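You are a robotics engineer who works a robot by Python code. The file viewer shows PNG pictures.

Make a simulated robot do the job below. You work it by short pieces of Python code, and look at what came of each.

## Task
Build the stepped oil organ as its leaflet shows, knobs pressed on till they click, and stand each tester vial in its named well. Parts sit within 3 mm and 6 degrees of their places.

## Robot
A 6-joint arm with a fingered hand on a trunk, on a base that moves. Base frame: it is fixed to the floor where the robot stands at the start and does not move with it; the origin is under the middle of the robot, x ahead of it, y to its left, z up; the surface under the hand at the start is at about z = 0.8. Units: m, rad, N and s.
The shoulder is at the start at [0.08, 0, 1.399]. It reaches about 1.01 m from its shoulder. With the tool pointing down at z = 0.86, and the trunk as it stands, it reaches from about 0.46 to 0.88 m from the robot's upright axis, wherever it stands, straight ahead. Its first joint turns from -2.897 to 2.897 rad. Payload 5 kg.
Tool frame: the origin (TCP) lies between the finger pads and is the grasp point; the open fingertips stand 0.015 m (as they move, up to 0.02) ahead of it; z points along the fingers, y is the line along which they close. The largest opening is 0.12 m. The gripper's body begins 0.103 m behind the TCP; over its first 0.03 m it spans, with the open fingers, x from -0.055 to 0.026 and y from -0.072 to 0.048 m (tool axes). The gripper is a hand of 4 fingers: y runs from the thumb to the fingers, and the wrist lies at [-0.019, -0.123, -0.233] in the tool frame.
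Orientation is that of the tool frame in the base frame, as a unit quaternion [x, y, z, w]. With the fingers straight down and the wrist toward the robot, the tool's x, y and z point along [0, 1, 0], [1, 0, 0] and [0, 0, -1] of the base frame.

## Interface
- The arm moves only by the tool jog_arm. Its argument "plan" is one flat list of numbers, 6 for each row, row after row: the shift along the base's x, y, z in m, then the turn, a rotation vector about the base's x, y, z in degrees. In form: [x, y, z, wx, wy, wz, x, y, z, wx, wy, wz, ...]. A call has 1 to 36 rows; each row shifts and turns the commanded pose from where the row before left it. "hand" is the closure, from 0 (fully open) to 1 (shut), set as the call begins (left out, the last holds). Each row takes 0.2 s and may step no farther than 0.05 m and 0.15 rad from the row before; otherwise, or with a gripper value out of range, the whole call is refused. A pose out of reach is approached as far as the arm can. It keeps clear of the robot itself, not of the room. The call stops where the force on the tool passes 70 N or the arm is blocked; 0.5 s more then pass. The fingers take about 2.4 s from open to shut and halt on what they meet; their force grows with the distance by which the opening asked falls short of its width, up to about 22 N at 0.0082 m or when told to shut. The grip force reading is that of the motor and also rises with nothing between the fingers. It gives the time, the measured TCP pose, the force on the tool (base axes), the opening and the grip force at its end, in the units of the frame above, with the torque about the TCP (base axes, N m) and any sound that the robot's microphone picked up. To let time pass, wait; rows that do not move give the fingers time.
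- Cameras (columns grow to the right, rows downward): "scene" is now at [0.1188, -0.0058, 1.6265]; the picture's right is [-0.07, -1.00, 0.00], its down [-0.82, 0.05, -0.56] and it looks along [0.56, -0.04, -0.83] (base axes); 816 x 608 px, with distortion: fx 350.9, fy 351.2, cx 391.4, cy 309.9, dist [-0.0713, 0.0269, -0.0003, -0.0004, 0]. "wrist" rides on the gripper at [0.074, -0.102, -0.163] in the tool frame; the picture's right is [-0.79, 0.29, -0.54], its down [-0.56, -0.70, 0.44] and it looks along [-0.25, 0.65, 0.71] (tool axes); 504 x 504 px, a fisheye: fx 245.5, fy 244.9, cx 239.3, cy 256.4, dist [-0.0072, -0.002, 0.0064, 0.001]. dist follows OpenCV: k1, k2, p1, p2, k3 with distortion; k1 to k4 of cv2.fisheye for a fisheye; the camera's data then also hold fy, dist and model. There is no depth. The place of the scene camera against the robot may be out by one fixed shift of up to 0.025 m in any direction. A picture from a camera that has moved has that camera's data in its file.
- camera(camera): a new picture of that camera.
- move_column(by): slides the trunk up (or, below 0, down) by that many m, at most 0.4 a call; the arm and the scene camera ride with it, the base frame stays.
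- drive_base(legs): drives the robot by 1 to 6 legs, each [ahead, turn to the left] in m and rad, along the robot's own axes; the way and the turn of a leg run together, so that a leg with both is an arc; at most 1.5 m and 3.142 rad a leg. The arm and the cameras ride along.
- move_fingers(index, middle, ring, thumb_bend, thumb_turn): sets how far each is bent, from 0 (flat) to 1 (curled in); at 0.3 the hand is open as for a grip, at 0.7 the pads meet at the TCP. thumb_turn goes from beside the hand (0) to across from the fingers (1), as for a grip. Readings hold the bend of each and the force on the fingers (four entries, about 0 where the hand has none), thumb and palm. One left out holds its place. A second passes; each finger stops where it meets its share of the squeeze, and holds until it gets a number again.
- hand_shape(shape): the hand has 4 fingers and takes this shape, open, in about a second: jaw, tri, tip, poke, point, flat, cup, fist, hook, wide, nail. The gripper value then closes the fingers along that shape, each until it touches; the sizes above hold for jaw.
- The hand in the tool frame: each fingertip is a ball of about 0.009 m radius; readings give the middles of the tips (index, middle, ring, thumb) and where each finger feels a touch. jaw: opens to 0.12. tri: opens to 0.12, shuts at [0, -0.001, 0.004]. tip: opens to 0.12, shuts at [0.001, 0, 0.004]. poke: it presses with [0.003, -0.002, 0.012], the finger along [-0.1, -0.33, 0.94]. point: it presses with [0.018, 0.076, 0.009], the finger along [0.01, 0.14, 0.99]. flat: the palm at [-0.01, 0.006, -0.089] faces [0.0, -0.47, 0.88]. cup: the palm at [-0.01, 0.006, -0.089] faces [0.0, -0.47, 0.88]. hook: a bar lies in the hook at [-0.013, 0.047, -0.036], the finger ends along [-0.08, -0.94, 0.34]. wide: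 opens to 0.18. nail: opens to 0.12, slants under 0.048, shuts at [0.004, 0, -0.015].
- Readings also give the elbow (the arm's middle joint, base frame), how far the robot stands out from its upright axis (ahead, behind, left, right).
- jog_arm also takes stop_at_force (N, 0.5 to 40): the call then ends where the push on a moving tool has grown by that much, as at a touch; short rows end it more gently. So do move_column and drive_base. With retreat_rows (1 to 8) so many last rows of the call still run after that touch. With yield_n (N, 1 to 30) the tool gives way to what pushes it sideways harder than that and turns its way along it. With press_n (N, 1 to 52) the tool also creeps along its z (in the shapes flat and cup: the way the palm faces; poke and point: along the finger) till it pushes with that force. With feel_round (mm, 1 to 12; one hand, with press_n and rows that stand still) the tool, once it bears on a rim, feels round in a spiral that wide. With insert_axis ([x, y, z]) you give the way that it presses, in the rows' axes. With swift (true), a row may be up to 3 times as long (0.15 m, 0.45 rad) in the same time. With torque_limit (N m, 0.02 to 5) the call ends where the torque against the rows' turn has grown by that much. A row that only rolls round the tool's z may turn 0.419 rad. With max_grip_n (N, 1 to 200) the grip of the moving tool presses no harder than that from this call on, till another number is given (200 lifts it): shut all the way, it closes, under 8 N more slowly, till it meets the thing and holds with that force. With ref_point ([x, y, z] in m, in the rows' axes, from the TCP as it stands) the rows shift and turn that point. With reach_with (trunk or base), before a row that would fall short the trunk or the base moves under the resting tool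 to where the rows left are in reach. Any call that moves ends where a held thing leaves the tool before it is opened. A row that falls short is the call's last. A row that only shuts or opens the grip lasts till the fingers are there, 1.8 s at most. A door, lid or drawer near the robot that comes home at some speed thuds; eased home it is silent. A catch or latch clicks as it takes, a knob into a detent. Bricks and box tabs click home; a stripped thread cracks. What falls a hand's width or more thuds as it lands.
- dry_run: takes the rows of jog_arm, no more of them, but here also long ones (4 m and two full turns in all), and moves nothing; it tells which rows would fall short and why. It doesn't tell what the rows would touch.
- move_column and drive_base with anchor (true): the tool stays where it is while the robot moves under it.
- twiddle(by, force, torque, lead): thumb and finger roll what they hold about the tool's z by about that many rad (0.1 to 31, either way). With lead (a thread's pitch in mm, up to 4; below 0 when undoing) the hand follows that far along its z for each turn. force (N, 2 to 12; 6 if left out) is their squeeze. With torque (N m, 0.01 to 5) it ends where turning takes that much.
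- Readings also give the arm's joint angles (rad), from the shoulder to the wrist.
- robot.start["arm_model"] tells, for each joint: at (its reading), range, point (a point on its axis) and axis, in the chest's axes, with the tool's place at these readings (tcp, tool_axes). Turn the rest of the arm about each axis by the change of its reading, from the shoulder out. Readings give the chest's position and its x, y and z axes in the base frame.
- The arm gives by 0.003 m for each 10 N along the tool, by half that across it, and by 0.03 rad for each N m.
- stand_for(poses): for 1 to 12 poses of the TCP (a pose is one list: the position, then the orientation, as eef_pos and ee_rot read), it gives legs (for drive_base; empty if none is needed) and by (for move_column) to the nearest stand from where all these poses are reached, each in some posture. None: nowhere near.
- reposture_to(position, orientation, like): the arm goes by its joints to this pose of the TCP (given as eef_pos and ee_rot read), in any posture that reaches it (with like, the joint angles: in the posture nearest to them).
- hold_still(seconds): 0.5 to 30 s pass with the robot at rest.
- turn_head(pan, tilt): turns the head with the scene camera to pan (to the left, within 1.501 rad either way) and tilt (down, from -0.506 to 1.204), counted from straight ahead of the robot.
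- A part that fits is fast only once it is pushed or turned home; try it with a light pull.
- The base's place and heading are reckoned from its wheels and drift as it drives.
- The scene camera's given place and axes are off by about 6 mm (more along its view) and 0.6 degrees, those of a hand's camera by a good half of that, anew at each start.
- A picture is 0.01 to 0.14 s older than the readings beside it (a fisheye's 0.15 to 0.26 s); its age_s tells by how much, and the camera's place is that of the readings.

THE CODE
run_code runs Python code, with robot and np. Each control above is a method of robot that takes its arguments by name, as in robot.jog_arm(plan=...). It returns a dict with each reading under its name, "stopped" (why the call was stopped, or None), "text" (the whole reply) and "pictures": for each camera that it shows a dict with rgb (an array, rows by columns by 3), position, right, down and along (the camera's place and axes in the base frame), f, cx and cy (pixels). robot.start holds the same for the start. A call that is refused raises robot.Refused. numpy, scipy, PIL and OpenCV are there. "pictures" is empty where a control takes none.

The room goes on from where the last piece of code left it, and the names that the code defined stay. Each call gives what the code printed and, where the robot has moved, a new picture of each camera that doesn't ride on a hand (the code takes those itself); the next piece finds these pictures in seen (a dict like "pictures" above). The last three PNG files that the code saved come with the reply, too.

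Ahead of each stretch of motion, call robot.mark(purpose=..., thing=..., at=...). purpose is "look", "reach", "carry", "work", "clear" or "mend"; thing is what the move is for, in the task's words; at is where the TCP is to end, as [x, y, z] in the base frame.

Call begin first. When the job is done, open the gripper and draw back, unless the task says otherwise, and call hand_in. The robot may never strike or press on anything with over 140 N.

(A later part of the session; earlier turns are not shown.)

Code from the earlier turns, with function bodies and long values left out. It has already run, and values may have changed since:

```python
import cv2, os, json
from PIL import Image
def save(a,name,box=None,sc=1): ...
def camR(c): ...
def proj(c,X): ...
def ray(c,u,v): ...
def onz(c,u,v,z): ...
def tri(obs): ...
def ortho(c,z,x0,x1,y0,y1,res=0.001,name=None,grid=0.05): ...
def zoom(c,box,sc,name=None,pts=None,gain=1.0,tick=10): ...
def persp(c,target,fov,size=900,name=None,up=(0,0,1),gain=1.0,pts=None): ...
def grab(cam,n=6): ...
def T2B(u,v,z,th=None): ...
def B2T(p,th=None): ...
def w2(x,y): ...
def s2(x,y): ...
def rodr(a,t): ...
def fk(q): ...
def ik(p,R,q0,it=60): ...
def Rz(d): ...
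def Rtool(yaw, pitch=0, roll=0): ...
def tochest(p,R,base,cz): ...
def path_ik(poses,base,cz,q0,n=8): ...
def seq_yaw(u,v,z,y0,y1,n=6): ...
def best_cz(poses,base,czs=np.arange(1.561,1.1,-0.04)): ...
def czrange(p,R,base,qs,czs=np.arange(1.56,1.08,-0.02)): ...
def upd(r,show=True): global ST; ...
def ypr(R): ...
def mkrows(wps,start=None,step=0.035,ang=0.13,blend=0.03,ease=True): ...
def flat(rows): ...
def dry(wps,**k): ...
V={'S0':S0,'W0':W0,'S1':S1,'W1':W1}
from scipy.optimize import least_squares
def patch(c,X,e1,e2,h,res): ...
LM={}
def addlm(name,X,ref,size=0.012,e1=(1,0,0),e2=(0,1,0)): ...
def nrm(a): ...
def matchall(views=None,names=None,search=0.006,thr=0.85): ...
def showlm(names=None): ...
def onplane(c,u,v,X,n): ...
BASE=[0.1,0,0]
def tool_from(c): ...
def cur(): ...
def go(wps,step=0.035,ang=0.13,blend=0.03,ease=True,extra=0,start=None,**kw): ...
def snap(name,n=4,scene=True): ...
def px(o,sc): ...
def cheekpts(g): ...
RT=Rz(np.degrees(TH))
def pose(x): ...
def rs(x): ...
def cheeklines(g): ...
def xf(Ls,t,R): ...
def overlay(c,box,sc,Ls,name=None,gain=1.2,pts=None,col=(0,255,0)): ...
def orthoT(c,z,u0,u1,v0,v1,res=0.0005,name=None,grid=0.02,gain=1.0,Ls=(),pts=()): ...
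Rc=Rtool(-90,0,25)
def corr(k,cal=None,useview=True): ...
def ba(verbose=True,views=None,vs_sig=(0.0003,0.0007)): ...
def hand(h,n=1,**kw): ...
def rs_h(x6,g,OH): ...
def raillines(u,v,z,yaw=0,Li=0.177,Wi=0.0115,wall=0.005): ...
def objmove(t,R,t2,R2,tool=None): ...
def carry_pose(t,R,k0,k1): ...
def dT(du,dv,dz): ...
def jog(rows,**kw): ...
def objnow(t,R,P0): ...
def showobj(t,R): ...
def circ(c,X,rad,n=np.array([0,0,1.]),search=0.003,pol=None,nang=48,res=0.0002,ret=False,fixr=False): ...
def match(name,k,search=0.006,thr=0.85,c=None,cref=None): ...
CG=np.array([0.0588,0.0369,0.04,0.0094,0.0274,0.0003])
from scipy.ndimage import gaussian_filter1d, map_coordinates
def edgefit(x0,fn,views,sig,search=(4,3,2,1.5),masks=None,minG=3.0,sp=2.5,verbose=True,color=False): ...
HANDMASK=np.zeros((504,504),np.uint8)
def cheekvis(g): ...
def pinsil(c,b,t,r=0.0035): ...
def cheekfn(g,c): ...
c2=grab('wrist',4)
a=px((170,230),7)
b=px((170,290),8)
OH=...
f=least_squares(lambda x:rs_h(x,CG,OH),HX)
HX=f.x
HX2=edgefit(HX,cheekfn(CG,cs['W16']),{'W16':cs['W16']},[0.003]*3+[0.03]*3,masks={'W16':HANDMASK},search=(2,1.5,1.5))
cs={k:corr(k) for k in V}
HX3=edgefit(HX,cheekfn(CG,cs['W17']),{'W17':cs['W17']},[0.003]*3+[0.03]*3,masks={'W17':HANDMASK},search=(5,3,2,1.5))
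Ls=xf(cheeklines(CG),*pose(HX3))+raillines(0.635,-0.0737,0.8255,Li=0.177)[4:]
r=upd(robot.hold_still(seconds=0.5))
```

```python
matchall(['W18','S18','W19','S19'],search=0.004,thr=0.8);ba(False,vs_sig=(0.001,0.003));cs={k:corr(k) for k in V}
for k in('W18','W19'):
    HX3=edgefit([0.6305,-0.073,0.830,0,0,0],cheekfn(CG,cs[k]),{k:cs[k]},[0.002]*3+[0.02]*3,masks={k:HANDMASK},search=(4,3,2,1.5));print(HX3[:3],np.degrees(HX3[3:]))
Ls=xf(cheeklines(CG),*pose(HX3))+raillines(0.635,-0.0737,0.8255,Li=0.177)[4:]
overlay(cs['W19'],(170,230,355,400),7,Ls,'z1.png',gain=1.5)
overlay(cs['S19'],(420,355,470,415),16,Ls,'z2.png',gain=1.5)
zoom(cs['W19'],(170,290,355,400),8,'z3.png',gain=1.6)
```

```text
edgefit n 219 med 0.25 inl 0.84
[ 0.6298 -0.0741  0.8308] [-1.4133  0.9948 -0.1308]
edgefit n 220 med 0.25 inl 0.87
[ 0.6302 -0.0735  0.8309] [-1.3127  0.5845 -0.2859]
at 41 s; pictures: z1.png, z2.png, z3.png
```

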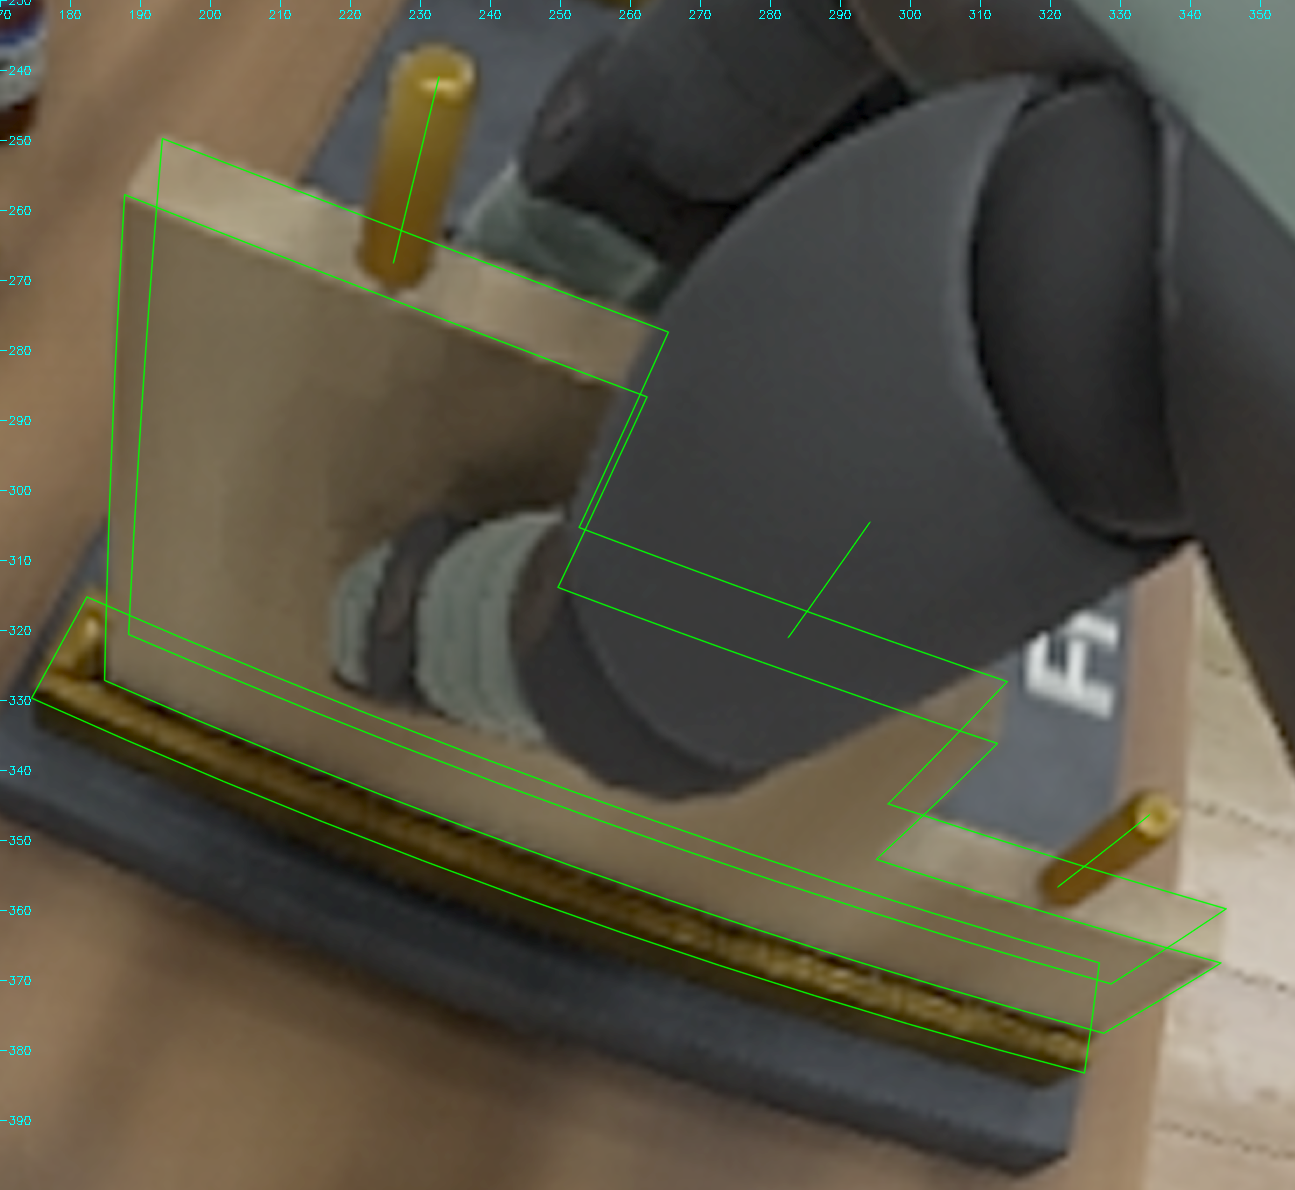

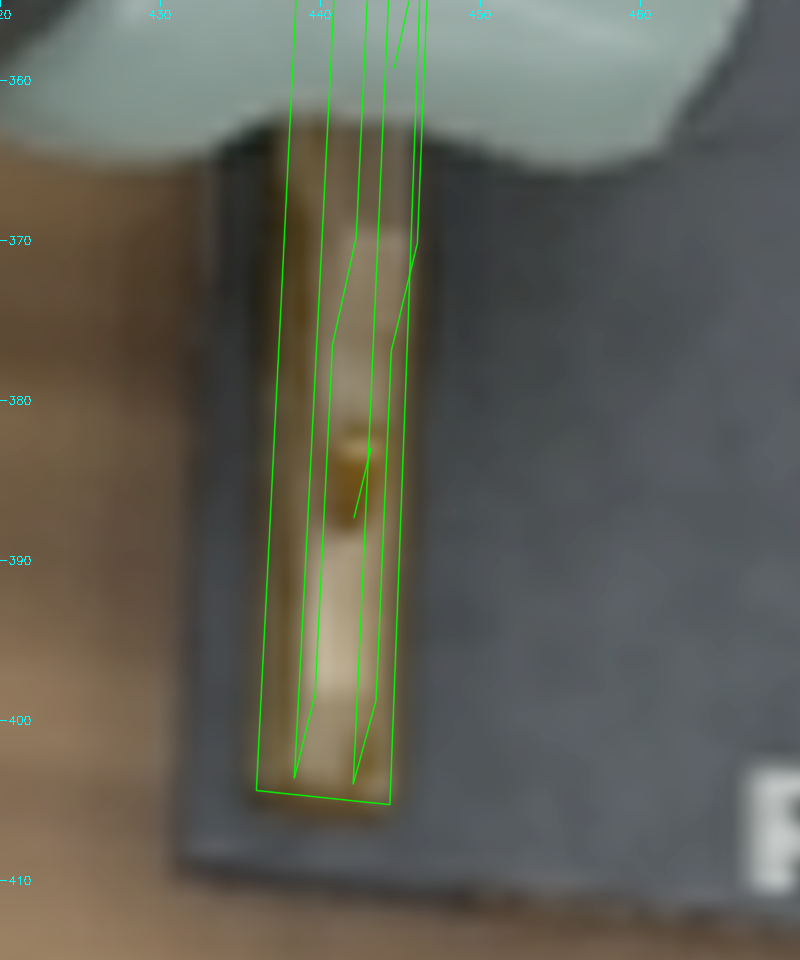

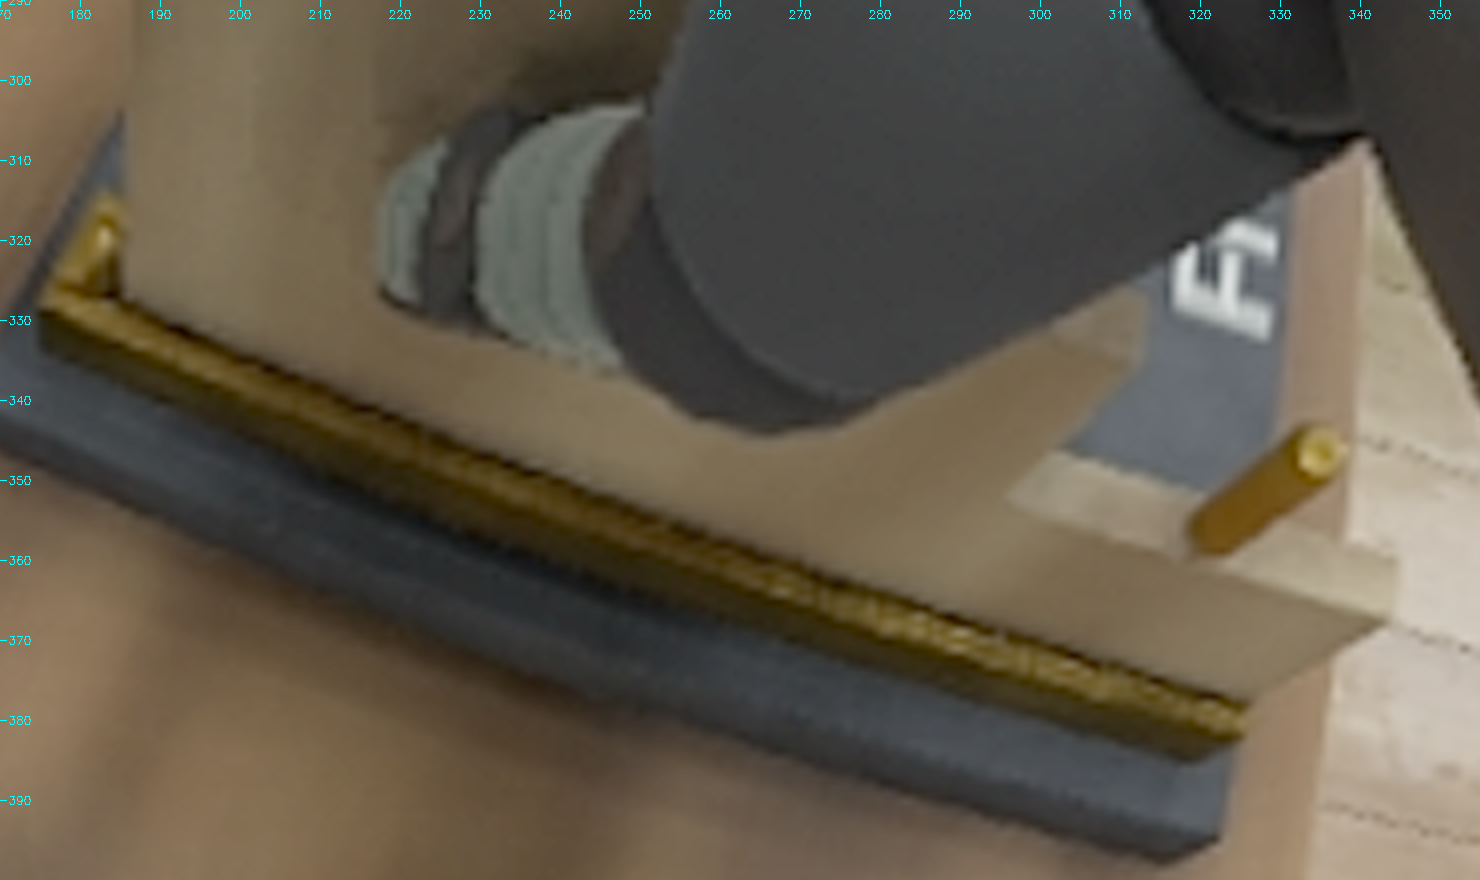

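```python
t,R=pose(HX3);P8=cur();t8,R8=t,R
tg=objmove(t,R,T2B(0.6345,-0.0747,0.8295),RT@Rz(-0.1))
rows=mkrows([tg],step=0.003,ang=0.015,ease=False)
rows=np.vstack([rows,[[0,0,-0.002,0,0,0]]*12])
robot.mark(purpose='work',thing='second side cheek home into the left rail',at=list(T2B(0.678,-0.075,0.894)))
r=upd(robot.jog_arm(plan=flat(rows),stop_at_force=5));print(r['finger forces']);showobj(*objnow(t8,R8,P8))
snap('20');zoom(V['W20'],(170,230,355,400),7,'z3.png',gain=1.6)
```

```text
t 44.1 stop stopped in row 12: the force on the tool changed by as much as was asked; the commanded pose now lies on the row's line, as far along as the tool got | T [ 0.6768 -0.0748  0.8966] ypr [-86.6  -4.3  23.7] F [-0.6, -0.6, 0.4] Tq [0.01, 0.03, 0.03] w 0.0 g 11.0 cz 1.484 q [0.115, 0.012, 0.0, 1.717, -0.738, -1.386, 1.745]
    {'touch': [[0.0089, 0.0021, 0.0045], [-0.0138, 0.0008, 0.0051], [-0.0359, 0.0005, 0.0004], [0.0004, -0.0076, 0.0055]], "joints allow a turn about the tool's z of": [1.571, -1.047], 'stopped in row 12': "the force on the tool changed by as much as was asked; the commanded pose now lies on the row's line, as far along as the tool got"}
[9.4, 0.7, 1.7, 0.0, 11.7, 0.0]
obj [ 0.6332 -0.0747  0.815 ] [ 0.09  0.14 -0.33]
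at 44 s; pictures: scene, z3.png
```

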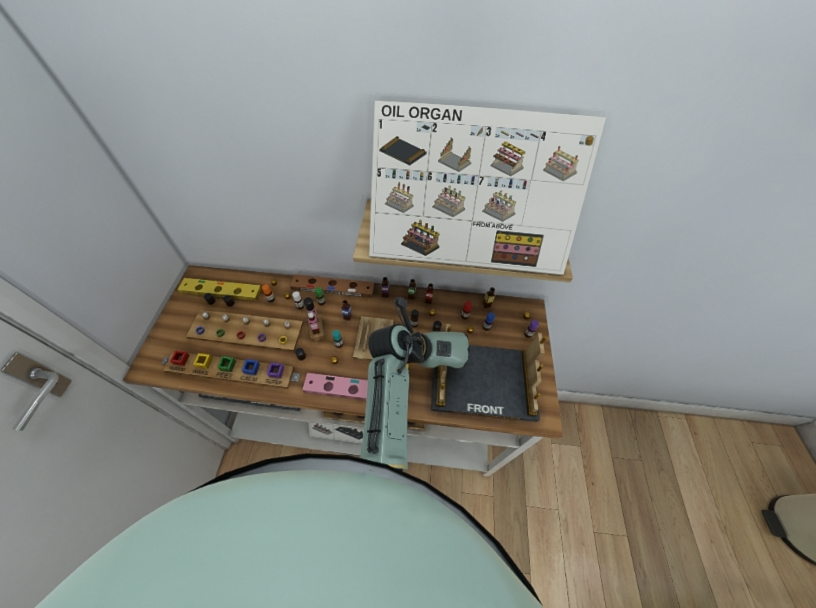

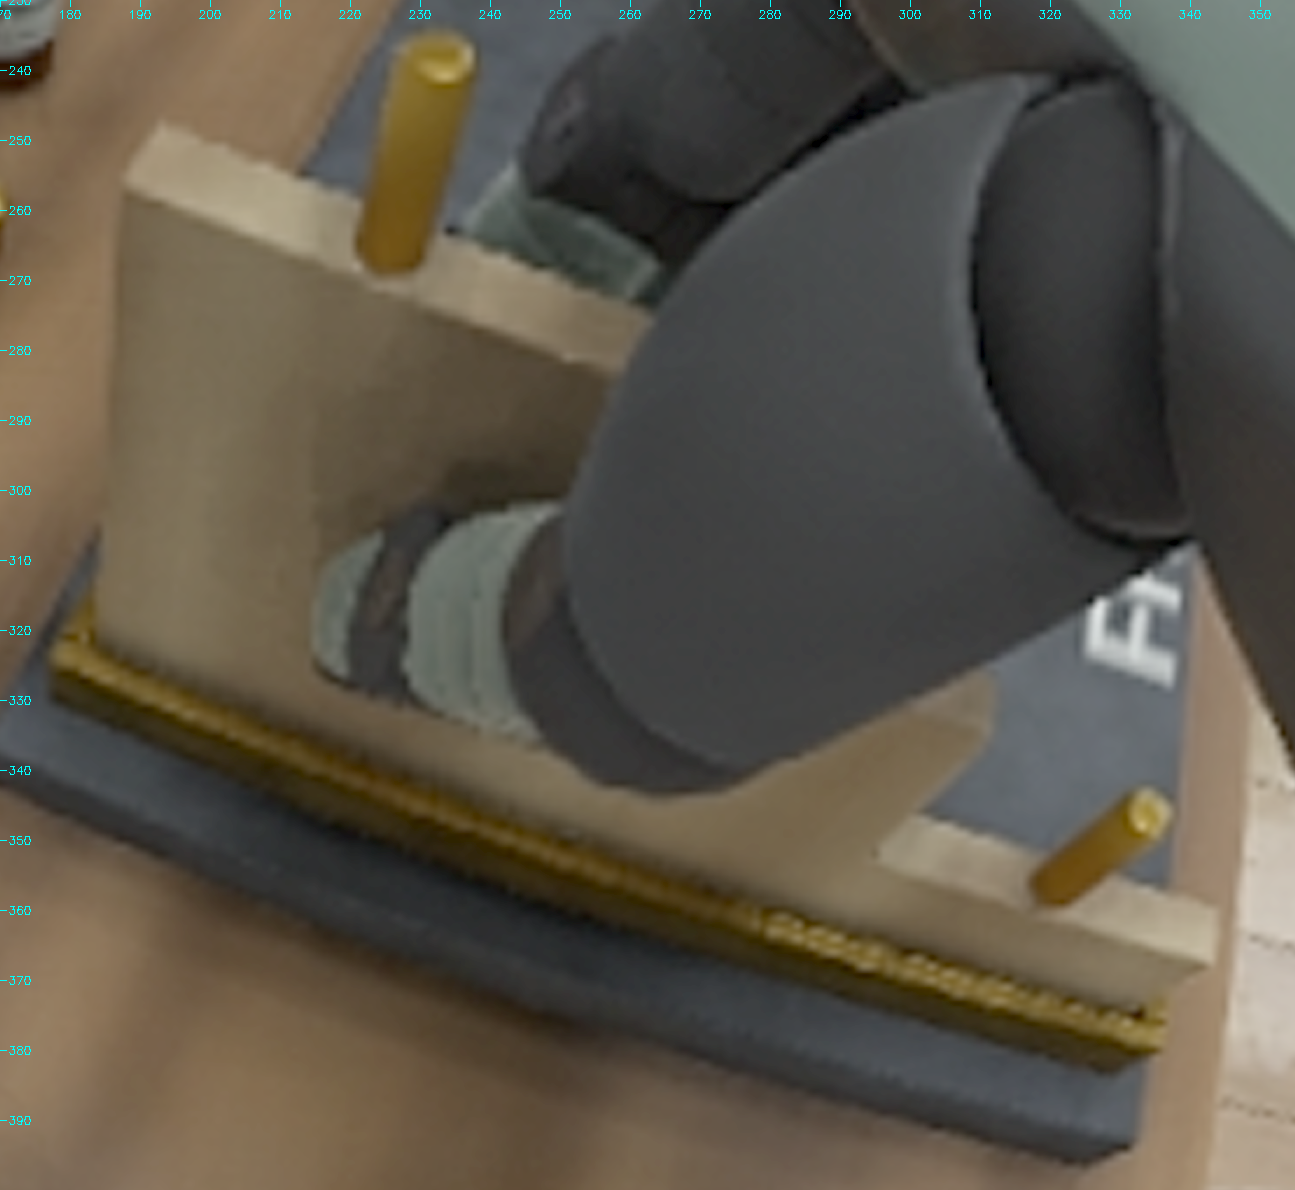

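```python
matchall(['W20','S20'],search=0.004,thr=0.8);ba(False,vs_sig=(0.001,0.003));cs={k:corr(k) for k in V}
showlm([n for n in LM if n[:2] in('br','ye','pk')])
zoom(V['W4'],(10,270,160,480),6,'z1.png',gain=1.5)
Image.fromarray(np.hstack([zoom(V['W2'],(120,55,180,175),8,gain=1.2),zoom(V['W3'],(0,90,80,210),8,gain=1.2)])).save('z2.png')
orthoT(cs['W3'],0.811,0.74,1.0,0.05,0.47,0.0003,'o1.png',gain=1.4)
```

```text
pk_h1 [0.57   0.2776 0.8122] [1.1 1.1 2.4] 21 max 0.17 W1
pk_h2 [0.5679 0.0412 0.8108] [0.9 1.  2.4] 23 max 0.37 W12
pk_l1 [0.5865 0.2272 0.8125] [1.  1.  2.4] 24 max 0.13 W4
pk_l2 [0.5861 0.1594 0.8119] [1.  1.  2.4] 25 max 0.28 W13
pk_l3 [0.5861 0.0908 0.8115] [0.9 1.  2.4] 20 max 0.26 W0
pk_w1 [0.5638 0.2277 0.8116] [1.  1.  2.4] 21 max 0.21 W3
pk_w2 [0.5633 0.1596 0.8113] [1.  1.  2.4] 25 max 0.27 W0
pk_w3 [0.5626 0.0915 0.8113] [1.  1.  2.4] 19 max 0.43 S1
br_h1 [0.9109 0.4097 0.8116] [3.6 1.7 4.5] 17 max 0.16 S1
br_w1 [0.9162 0.3595 0.8114] [2.1 1.3 3.1] 18 max 0.20 S1
br_w2 [0.9148 0.2913 0.8128] [1.3 1.1 2.6] 22 max 0.18 S1
br_w3 [0.9147 0.2233 0.8118] [1.2 1.1 2.5] 27 max 0.27 S12
br_l1 [0.8933 0.3596 0.8132] [1.5 1.2 2.7] 18 max 0.50 S14
br_l2 [0.8929 0.292  0.8116] [1.2 1.1 2.5] 23 max 0.28 W13
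br_l3 [0.892  0.2231 0.8125] [1.1 1.1 2.4] 25 max 0.61 S14
brd1 [0.6663 0.3557 0.8009] [1.2 1.1 2.4] 21 max 0.31 S0
brd2 [0.7654 0.3545 0.8026] [1.3 1.1 2.5] 18 max 0.45 W3
ye_h1 [0.8776 0.8324 0.7913] [6.1 7.5 5.6] 1 max 0.02 W1
ye_h2 [0.8584 0.5549 0.8148] [2.3 1.8 3.3] 21 max 0.46 S2
ye_w1 [0.8552 0.7475 0.8128] [2.5 2.3 3.2] 22 max 0.15 S0
ye_w2 [0.8558 0.678  0.8121] [2.3 2.1 3.1] 22 max 0.16 S0
ye_w3 [0.8552 0.6091 0.8112] [2.2 1.8 3.1] 22 max 0.27 S1
ye_l1 [0.8779 0.7477 0.8131] [2.3 2.2 3.1] 23 max 0.16 S0
ye_l2 [0.8783 0.6799 0.8115] [2.2 2.  3. ] 23 max 0.26 W0
at 44 s; pictures: z1.png, z2.png, o1.png
```

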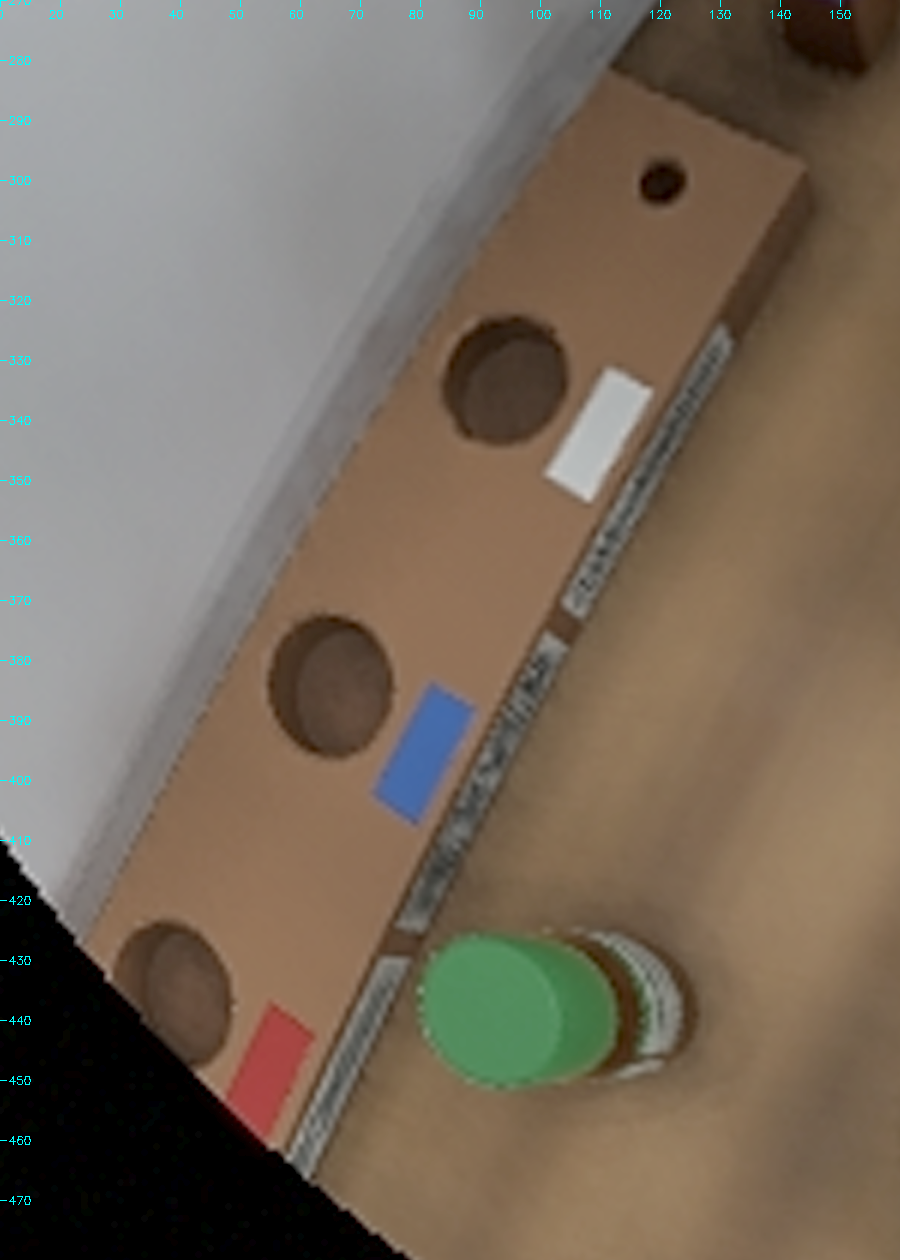

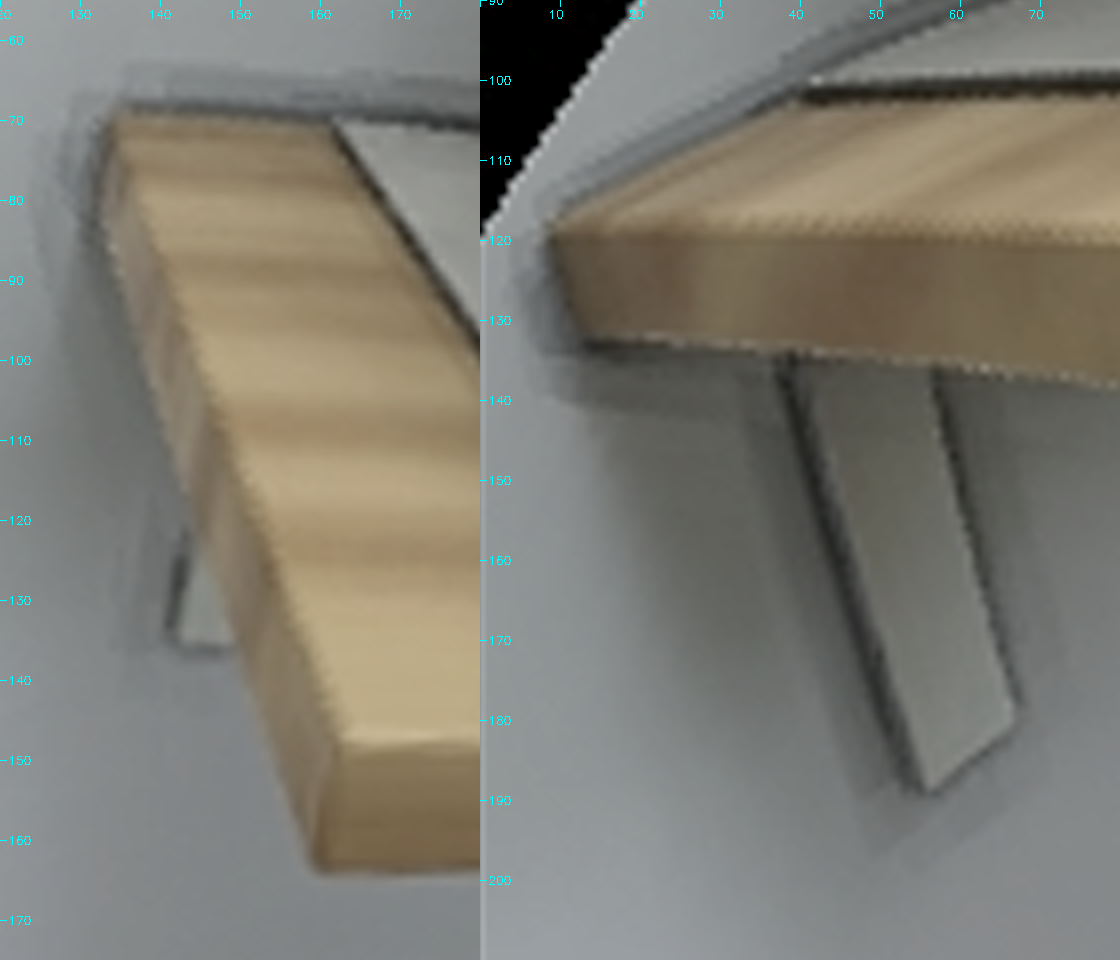

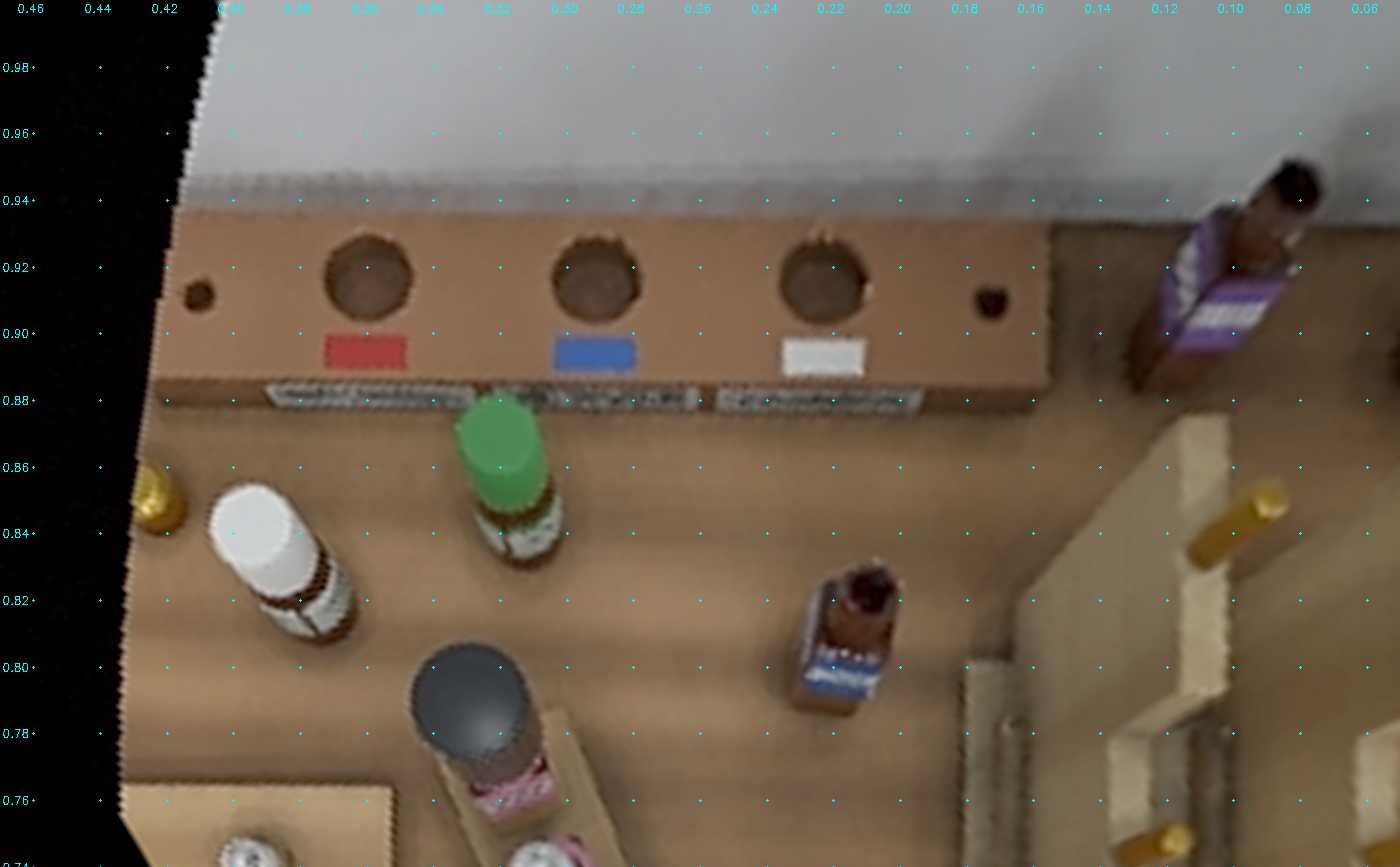

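```python
def T3(name,obs):
    X,e=tri([(cs[k],u,v) for k,u,v in obs]);print(name,B2T(X),[list(x) for x in np.round(e,1).tolist()]);return X
T3('wall corner',[('W2',134.2,69.5),('W3',8.7,119),('W0',298.3,105.6)])
T3('bracket',[('W2',141.2,136.5),('W3',55,189),('W4',74,95),('W12',9,192)])
T3('ws front top',[('W2',162.5,147.5),('W3',194,134.5),('W0',262.8,113.2)])
T3('ws front bot',[('W2',159.5,164),('W3',193,158),('W0',256.2,121),('W12',250,98)])
T3('table br',[('W7',99.5,243.5),('W4',239,138),('S2',554,282),('W3',209,163)])
q=px((10,270),6)
print('brown corner top',B2T(onz(cs['W4'],*q(806,160),0.8118)),B2T(onz(cs['W4'],*q(612,70),0.8118)))
# thickness / well depth by overlay
def circle(X,r,n=24): 
    an=np.arange(n+1)*2*np.pi/n;P=X+r*np.c_[np.cos(an),np.sin(an),0*an];return [(P[i],P[i+1]) for i in range(n)]
def shelfbox(t,R,L=0.272,W=0.050,H=0.016):
    c=[np.array([a*W/2,b*L/2,0]) for a,b in((1,1),(1,-1),(-1,-1),(-1,1))];d=np.array([0,0,-H]);Ls=[]
    for i in range(4): Ls+=[(c[i],c[(i+1)%4]),(c[i]+d,c[(i+1)%4]+d),(c[i],c[i]+d)]
    return xf(Ls,t,R)
Ls=shelfbox(T2B(0.910,0.291,0.8118),RT@Rz(-0.4))
for n in('br_w2','br_w3'): Ls+=circle(LM[n]['X'],0.0132)+circle(LM[n]['X']-[0,0,0.011],0.0132)
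overlay(cs['W4'],(50,270,160,420),9,Ls,'z1.png',gain=1.6)
Ls=shelfbox(T2B(0.569,0.1594,0.8114),RT@Rz(-0.5))
for n in('pk_w1','pk_w2'): Ls+=circle(LM[n]['X'],0.0132)+circle(LM[n]['X']-[0,0,0.011],0.0132)
overlay(cs['W4'],(340,360,420,495),10,Ls,'z2.png',gain=1.6)
orthoT(cs['W2'],0.855,0.60,0.95,-0.05,0.47,0.0004,'o1.png',gain=1.4)
```

```text
wall corner [0.9495 0.1595 1.1301] [[0.4, -0.3], [-0.7, -1.4], [-0.8, 0.6]]
bracket [0.9449 0.1324 1.0244] [[0.7, -0.9], [0.2, 0.6], [0.3, -0.5], [-0.4, 1.6]]
ws front top [0.746  0.1628 1.1303] [[0.4, -0.3], [-0.2, -0.5], [-0.4, 0.1]]
ws front bot [0.7465 0.1625 1.1154] [[0.1, 0.0], [-1.5, 0.9], [0.0, 0.2], [4.4, -3.4]]
table br [ 0.9405 -0.3988  0.7907] [[1.0, 1.0], [-1.7, -1.3], [-0.6, 1.4], [0.5, -0.7]]
brown corner top [0.8842 0.1554 0.8118] [0.9326 0.1554 0.8118]
at 44 s; pictures: z1.png, z2.png, o1.png
```

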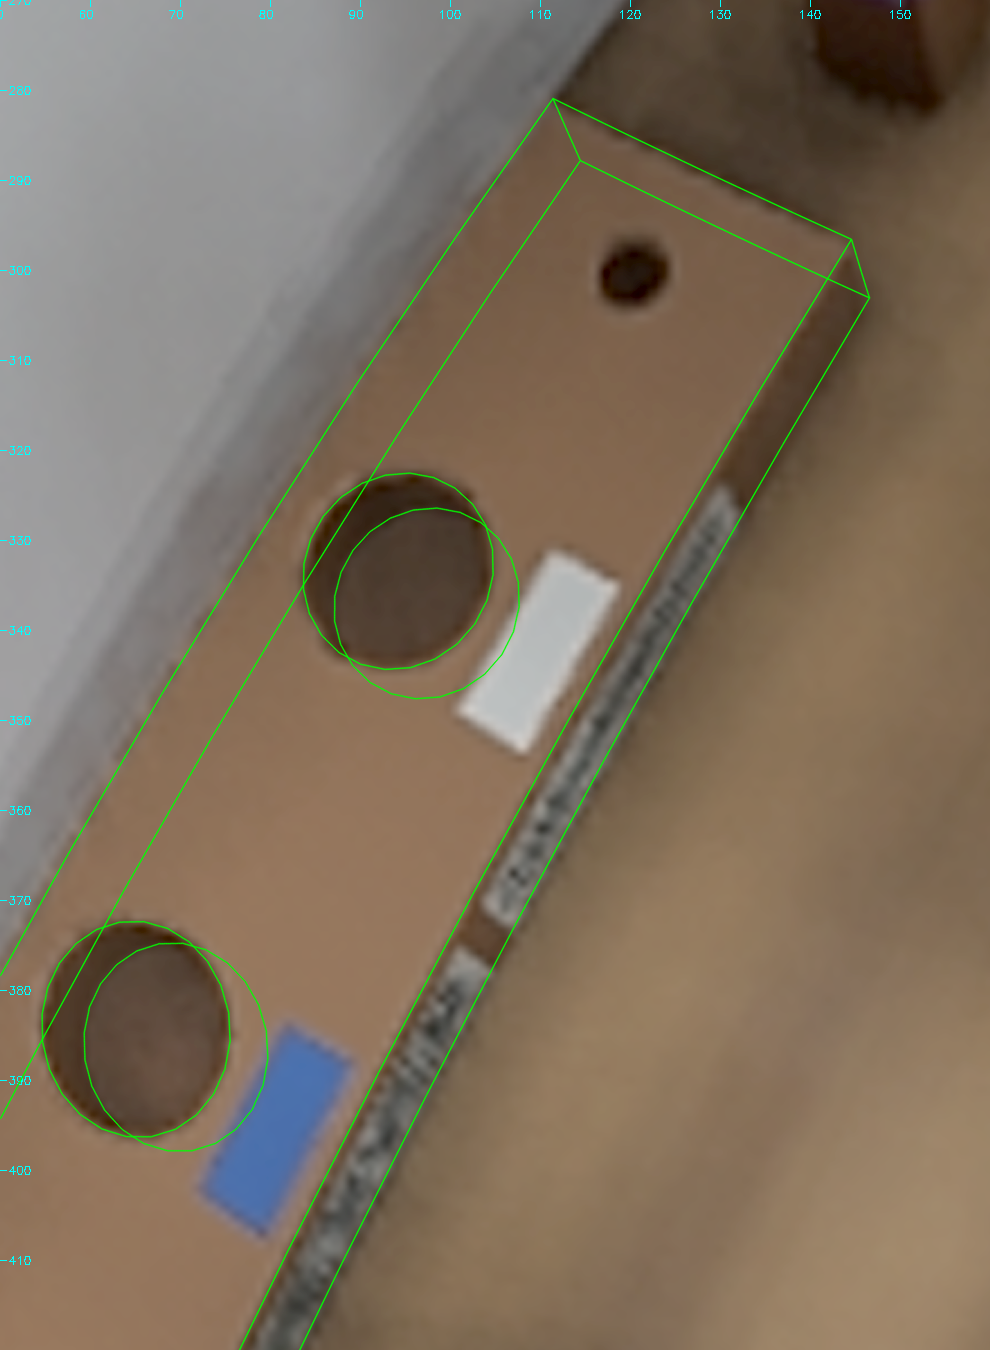

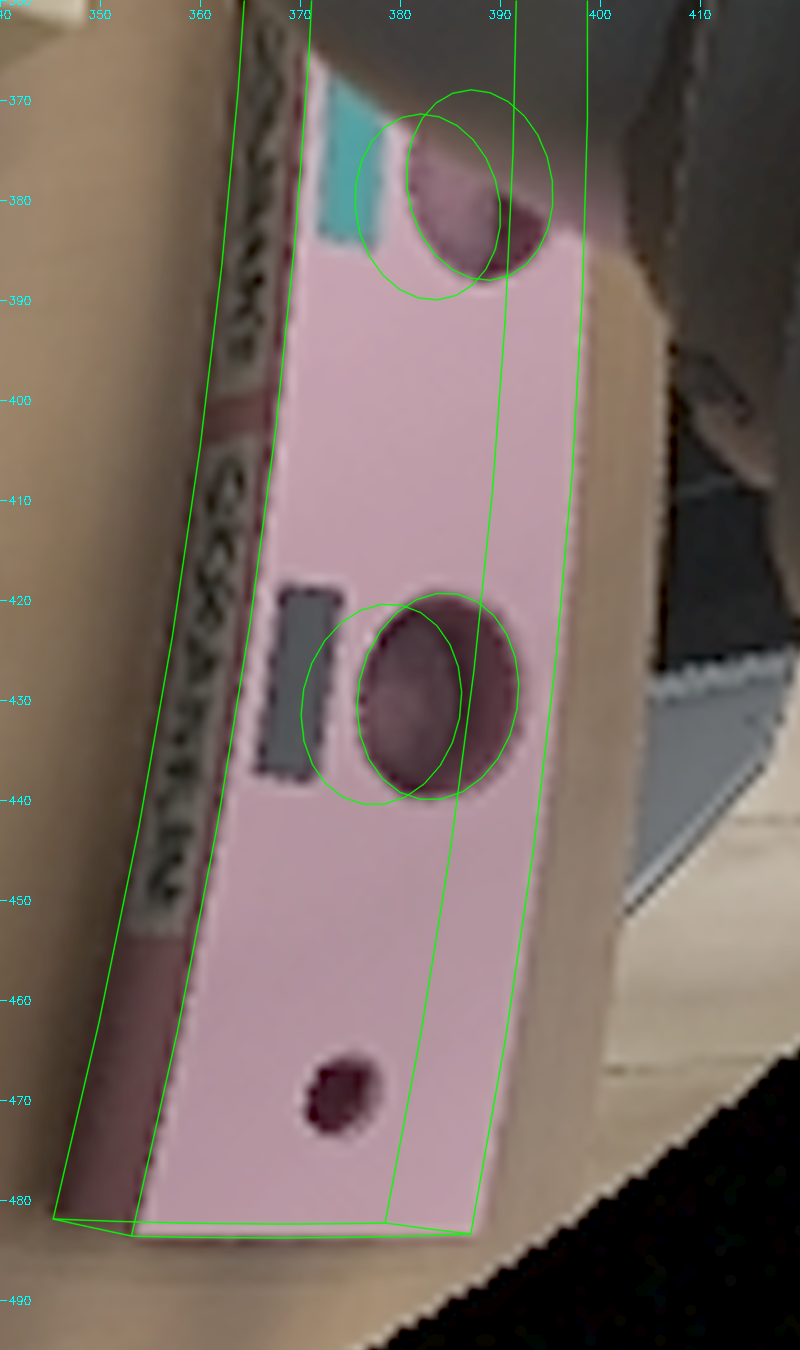

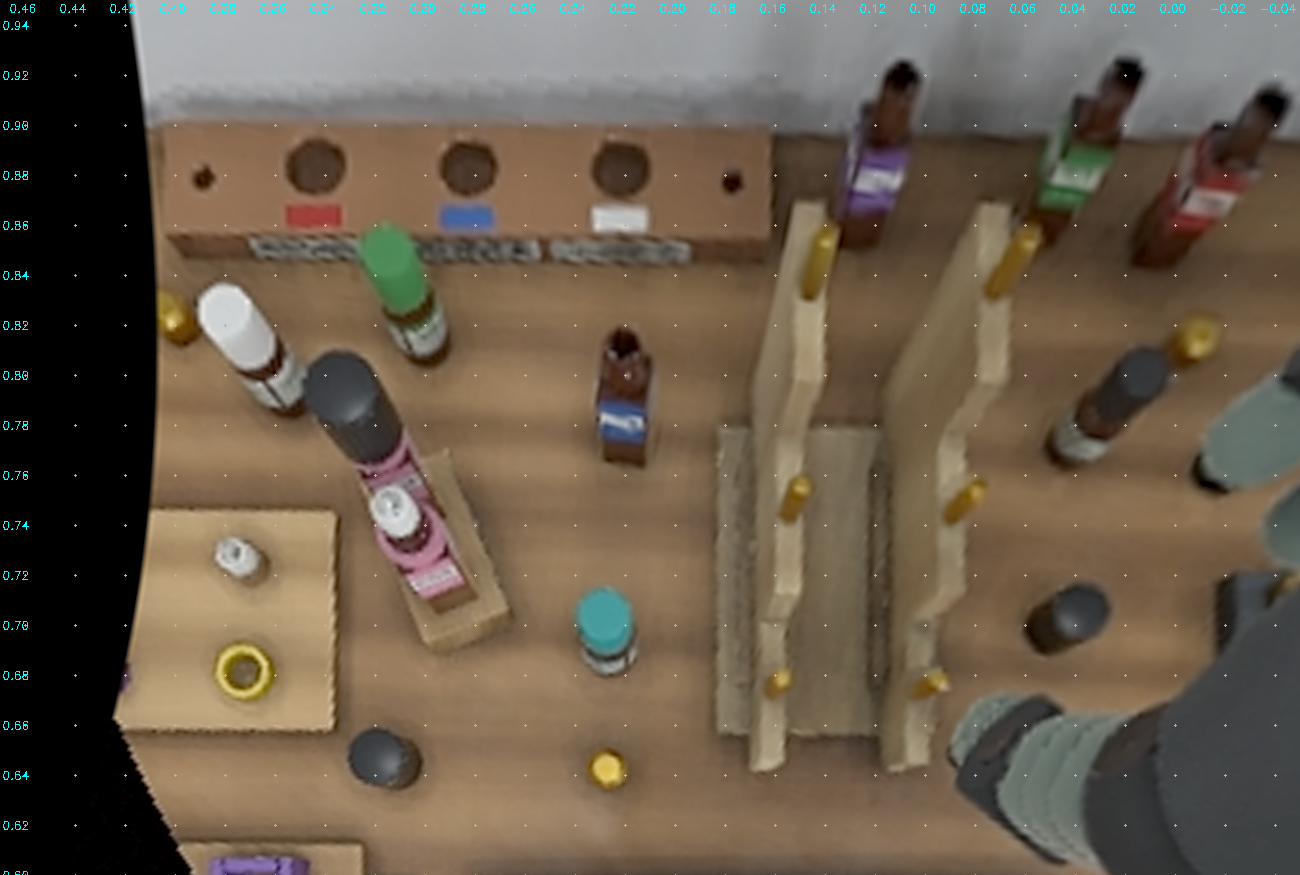

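```python
ims=[]
for k,n in (('W2','pk_w1'),('W3','pk_w1'),('W12','pk_w2'),('W13','pk_w1'),('W4','br_w2'),('W13','br_w3')):
    X=B2T(LM[n]['X']);ims.append(orthoT(cs[k],X[2],X[0]-0.02,X[0]+0.02,X[1]-0.02,X[1]+0.02,0.0001,gain=1.5,grid=0)[:399,:399])
Image.fromarray(np.vstack([np.hstack(ims[:3]),np.hstack(ims[3:])])).save('z1.png')
def toolpose(k):
    return tool_from(V['W'+k])
ims=[]
for k,box in (('2',(350,235,430,315)),('12',(350,275,430,355))):
    p,R=toolpose(k);Ls=[]
    for y in(0.05,0.06,0.07): Ls+=[(p+R@np.array([-0.045,y,-0.05]),p+R@np.array([0.02,y,-0.05]))]
    ims.append(overlay(cs['S'+k],box,9,Ls,gain=1.4,pts=[p+R@np.array(t) for t in V['W'+k]['st']['fingertips']]))
Image.fromarray(np.hstack(ims)).save('z2.png')
```

```text
at 44 s; pictures: z1.png, z2.png
```

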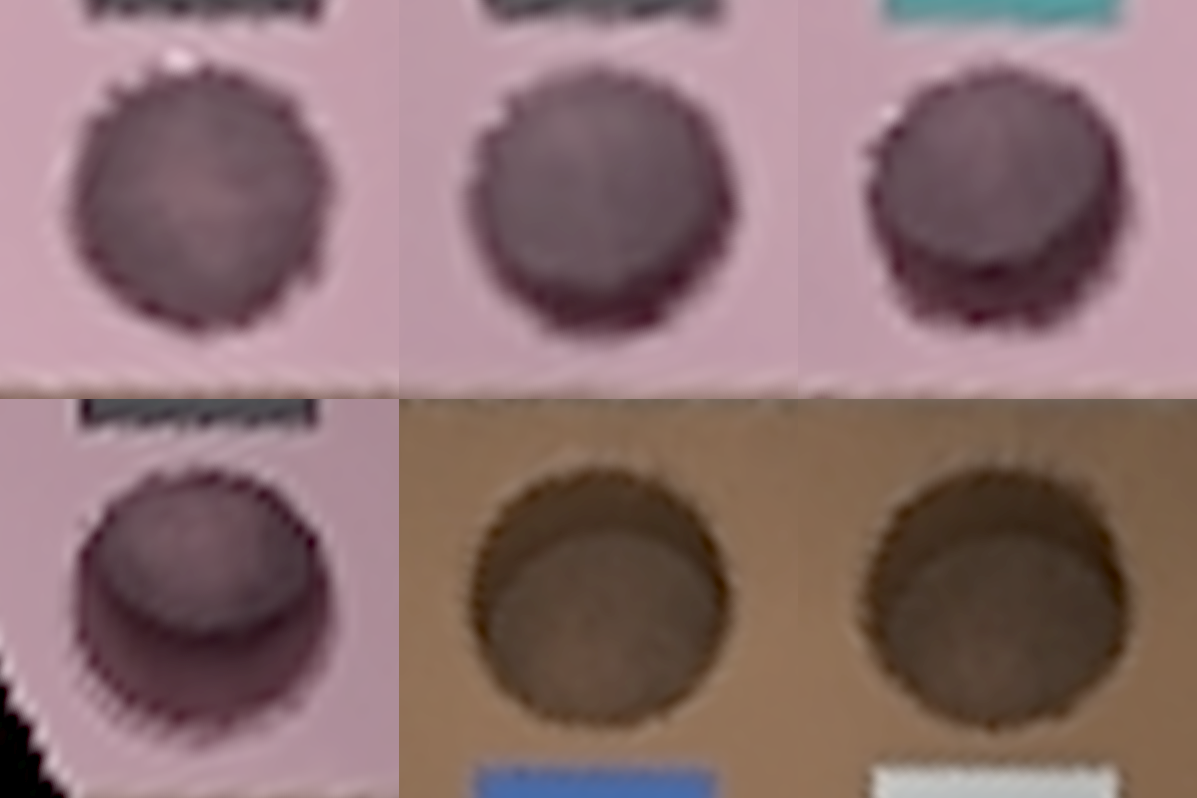

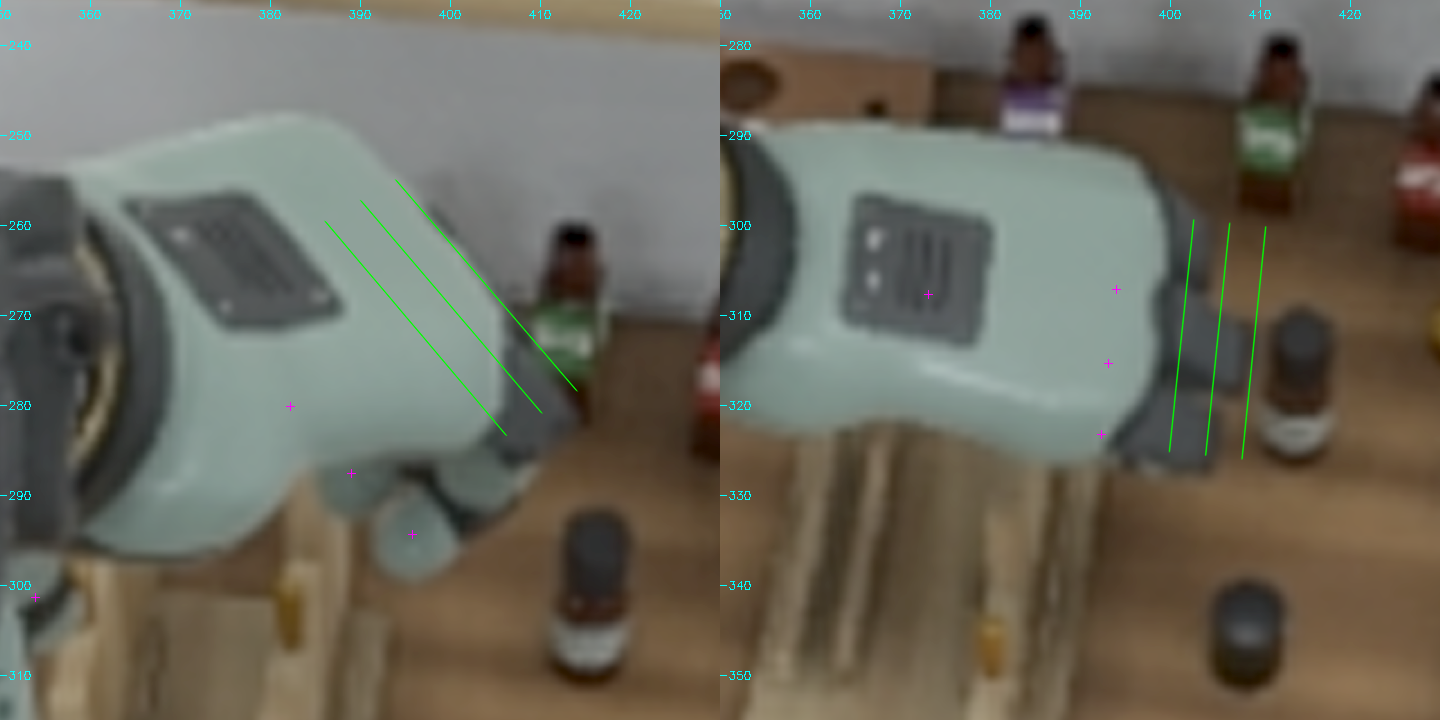

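```python
RA=Rtool(10,-10,0)
for nm,p in [('mid',T2B(0.66,0.27,1.03)),('over',T2B(0.87,0.283,0.94)),('grasp',T2B(0.893,0.287,0.805)),('lift',T2B(0.893,0.29,0.89)),('fw',T2B(0.57,0.28,0.95)),('place',T2B(0.561,-0.196,0.86))]:
    print(nm,czrange(p,RA,BASE,[0,0.6,0,1.5,0,-1.4,0.3]))
robot.mark(purpose='clear',thing='side cheek in the left rail',at=list(T2B(0.645,-0.075,0.995)))
r=hand(0.70)
p,R=cur()
robot.mark(purpose='reach',thing='brown shelf',at=list(T2B(0.893,0.287,0.805)))
wp=[(T2B(0.667,-0.075,0.93),R),(T2B(0.642,-0.075,0.995),Rc),(T2B(0.645,0.0,1.01),Rtool(-70,-2,20)),(T2B(0.66,0.27,1.03),RA)]
d=dry(wp)
assert 'every row' in d['text']
r=go(wp,step=0.035,blend=0.02)
snap('21')
r=upd(robot.hand_shape(shape='tip'));print(r['fingertips'],r['bend'])
c=snap('22');save(c['rgb'],'w.png',None,2)
zoom(V['S22'],(260,250,400,390),7,'z1.png',gain=1.3)
```

```text
mid ('1.28..1.56', array([ 2.17, -0.25, -1.56,  0.25]))
over ('1.10..1.56', array([ 1.51, -0.14, -1.3 ,  0.17]))
grasp ('1.10..1.46', array([ 1.24, -0.15, -1.02,  0.2 ]))
lift ('1.10..1.54', array([ 1.32, -0.15, -1.13,  0.19]))
fw ('1.24..1.56', array([ 2.26, -0.38, -1.45,  0.42]))
place ('1.18..1.56', array([ 2.03,  0.69, -1.55, -0.89]))
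t 45.6 stop None | T [ 0.677  -0.0749  0.8964] ypr [-86.7  -4.3  23.7] F [0.2, 0.2, 0.3] Tq [-0.01, -0.02, -0.01] w 0.0345 g 0.1 cz 1.484 q [0.115, 0.014, 0.0, 1.717, -0.738, -1.388, 1.747]
    {'mean force': [-0.43, 0.1, 0.3], "joints allow a turn about the tool's z of": [1.571, -1.047]}
   now [ 0.676  -0.0755  0.8969] [-86.86  -4.19  23.66] ff [0.0, 0.0, 0.0, 0.1, 0.0, 0.1] tips [[0.0076, 0.0266, 0.0046], [-0.0139, 0.0266, 0.0048], [-0.0362, 0.0278, -0.001], [-0.0003, -0.0285, 0.0045]] bend [0.58, 0.58, 0.58, 0.58, 1.0]
18 every row is in reach
fingertips at the last pose, as now bent (base frame): [[0.727, 0.154, 1.029], [0.726, 0.132, 1.029], [0.727, 0.111, 1.034], [0.671, 0.147, 1.021]]
t 49.7 stop None | T [0.6597 0.2725 1.0291] ypr [ 10.5 -10.   -0.1] F [0.0, -0.5, 0.2] Tq [0.0, -0.01, 0.01] w 0.035 g 0.0 cz 1.484 q [-0.347, 0.089, 0.0, 2.07, -0.257, -1.377, 0.29]
    {"joints allow a turn about the tool's z of": [1.222, -1.92]}
   now [0.6596 0.2702 1.0295] [ 10.36 -10.    -0.29] err mm [-0.4  0.2 -0.5] rows 18
t 50.6 stop None | T [0.6597 0.2721 1.029 ] ypr [ 10.5 -10.1  -0. ] F [0.5, 0.1, -0.3] Tq [0.03, 0.01, -0.01] w 0.1108 g 0.1 cz 1.484 q [-0.346, 0.089, 0.0, 2.07, -0.257, -1.375, 0.293]
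[[-0.0004, 0.0659, 0.0041], [-0.012, -0.004, -0.0513], [-0.0322, -0.0089, -0.0602], [-0.0002, -0.0691, 0.0028]] [0.31, 0.9, 0.93, 0.33, 0.97]
at 53 s; pictures: scene, w.png, z1.png
```

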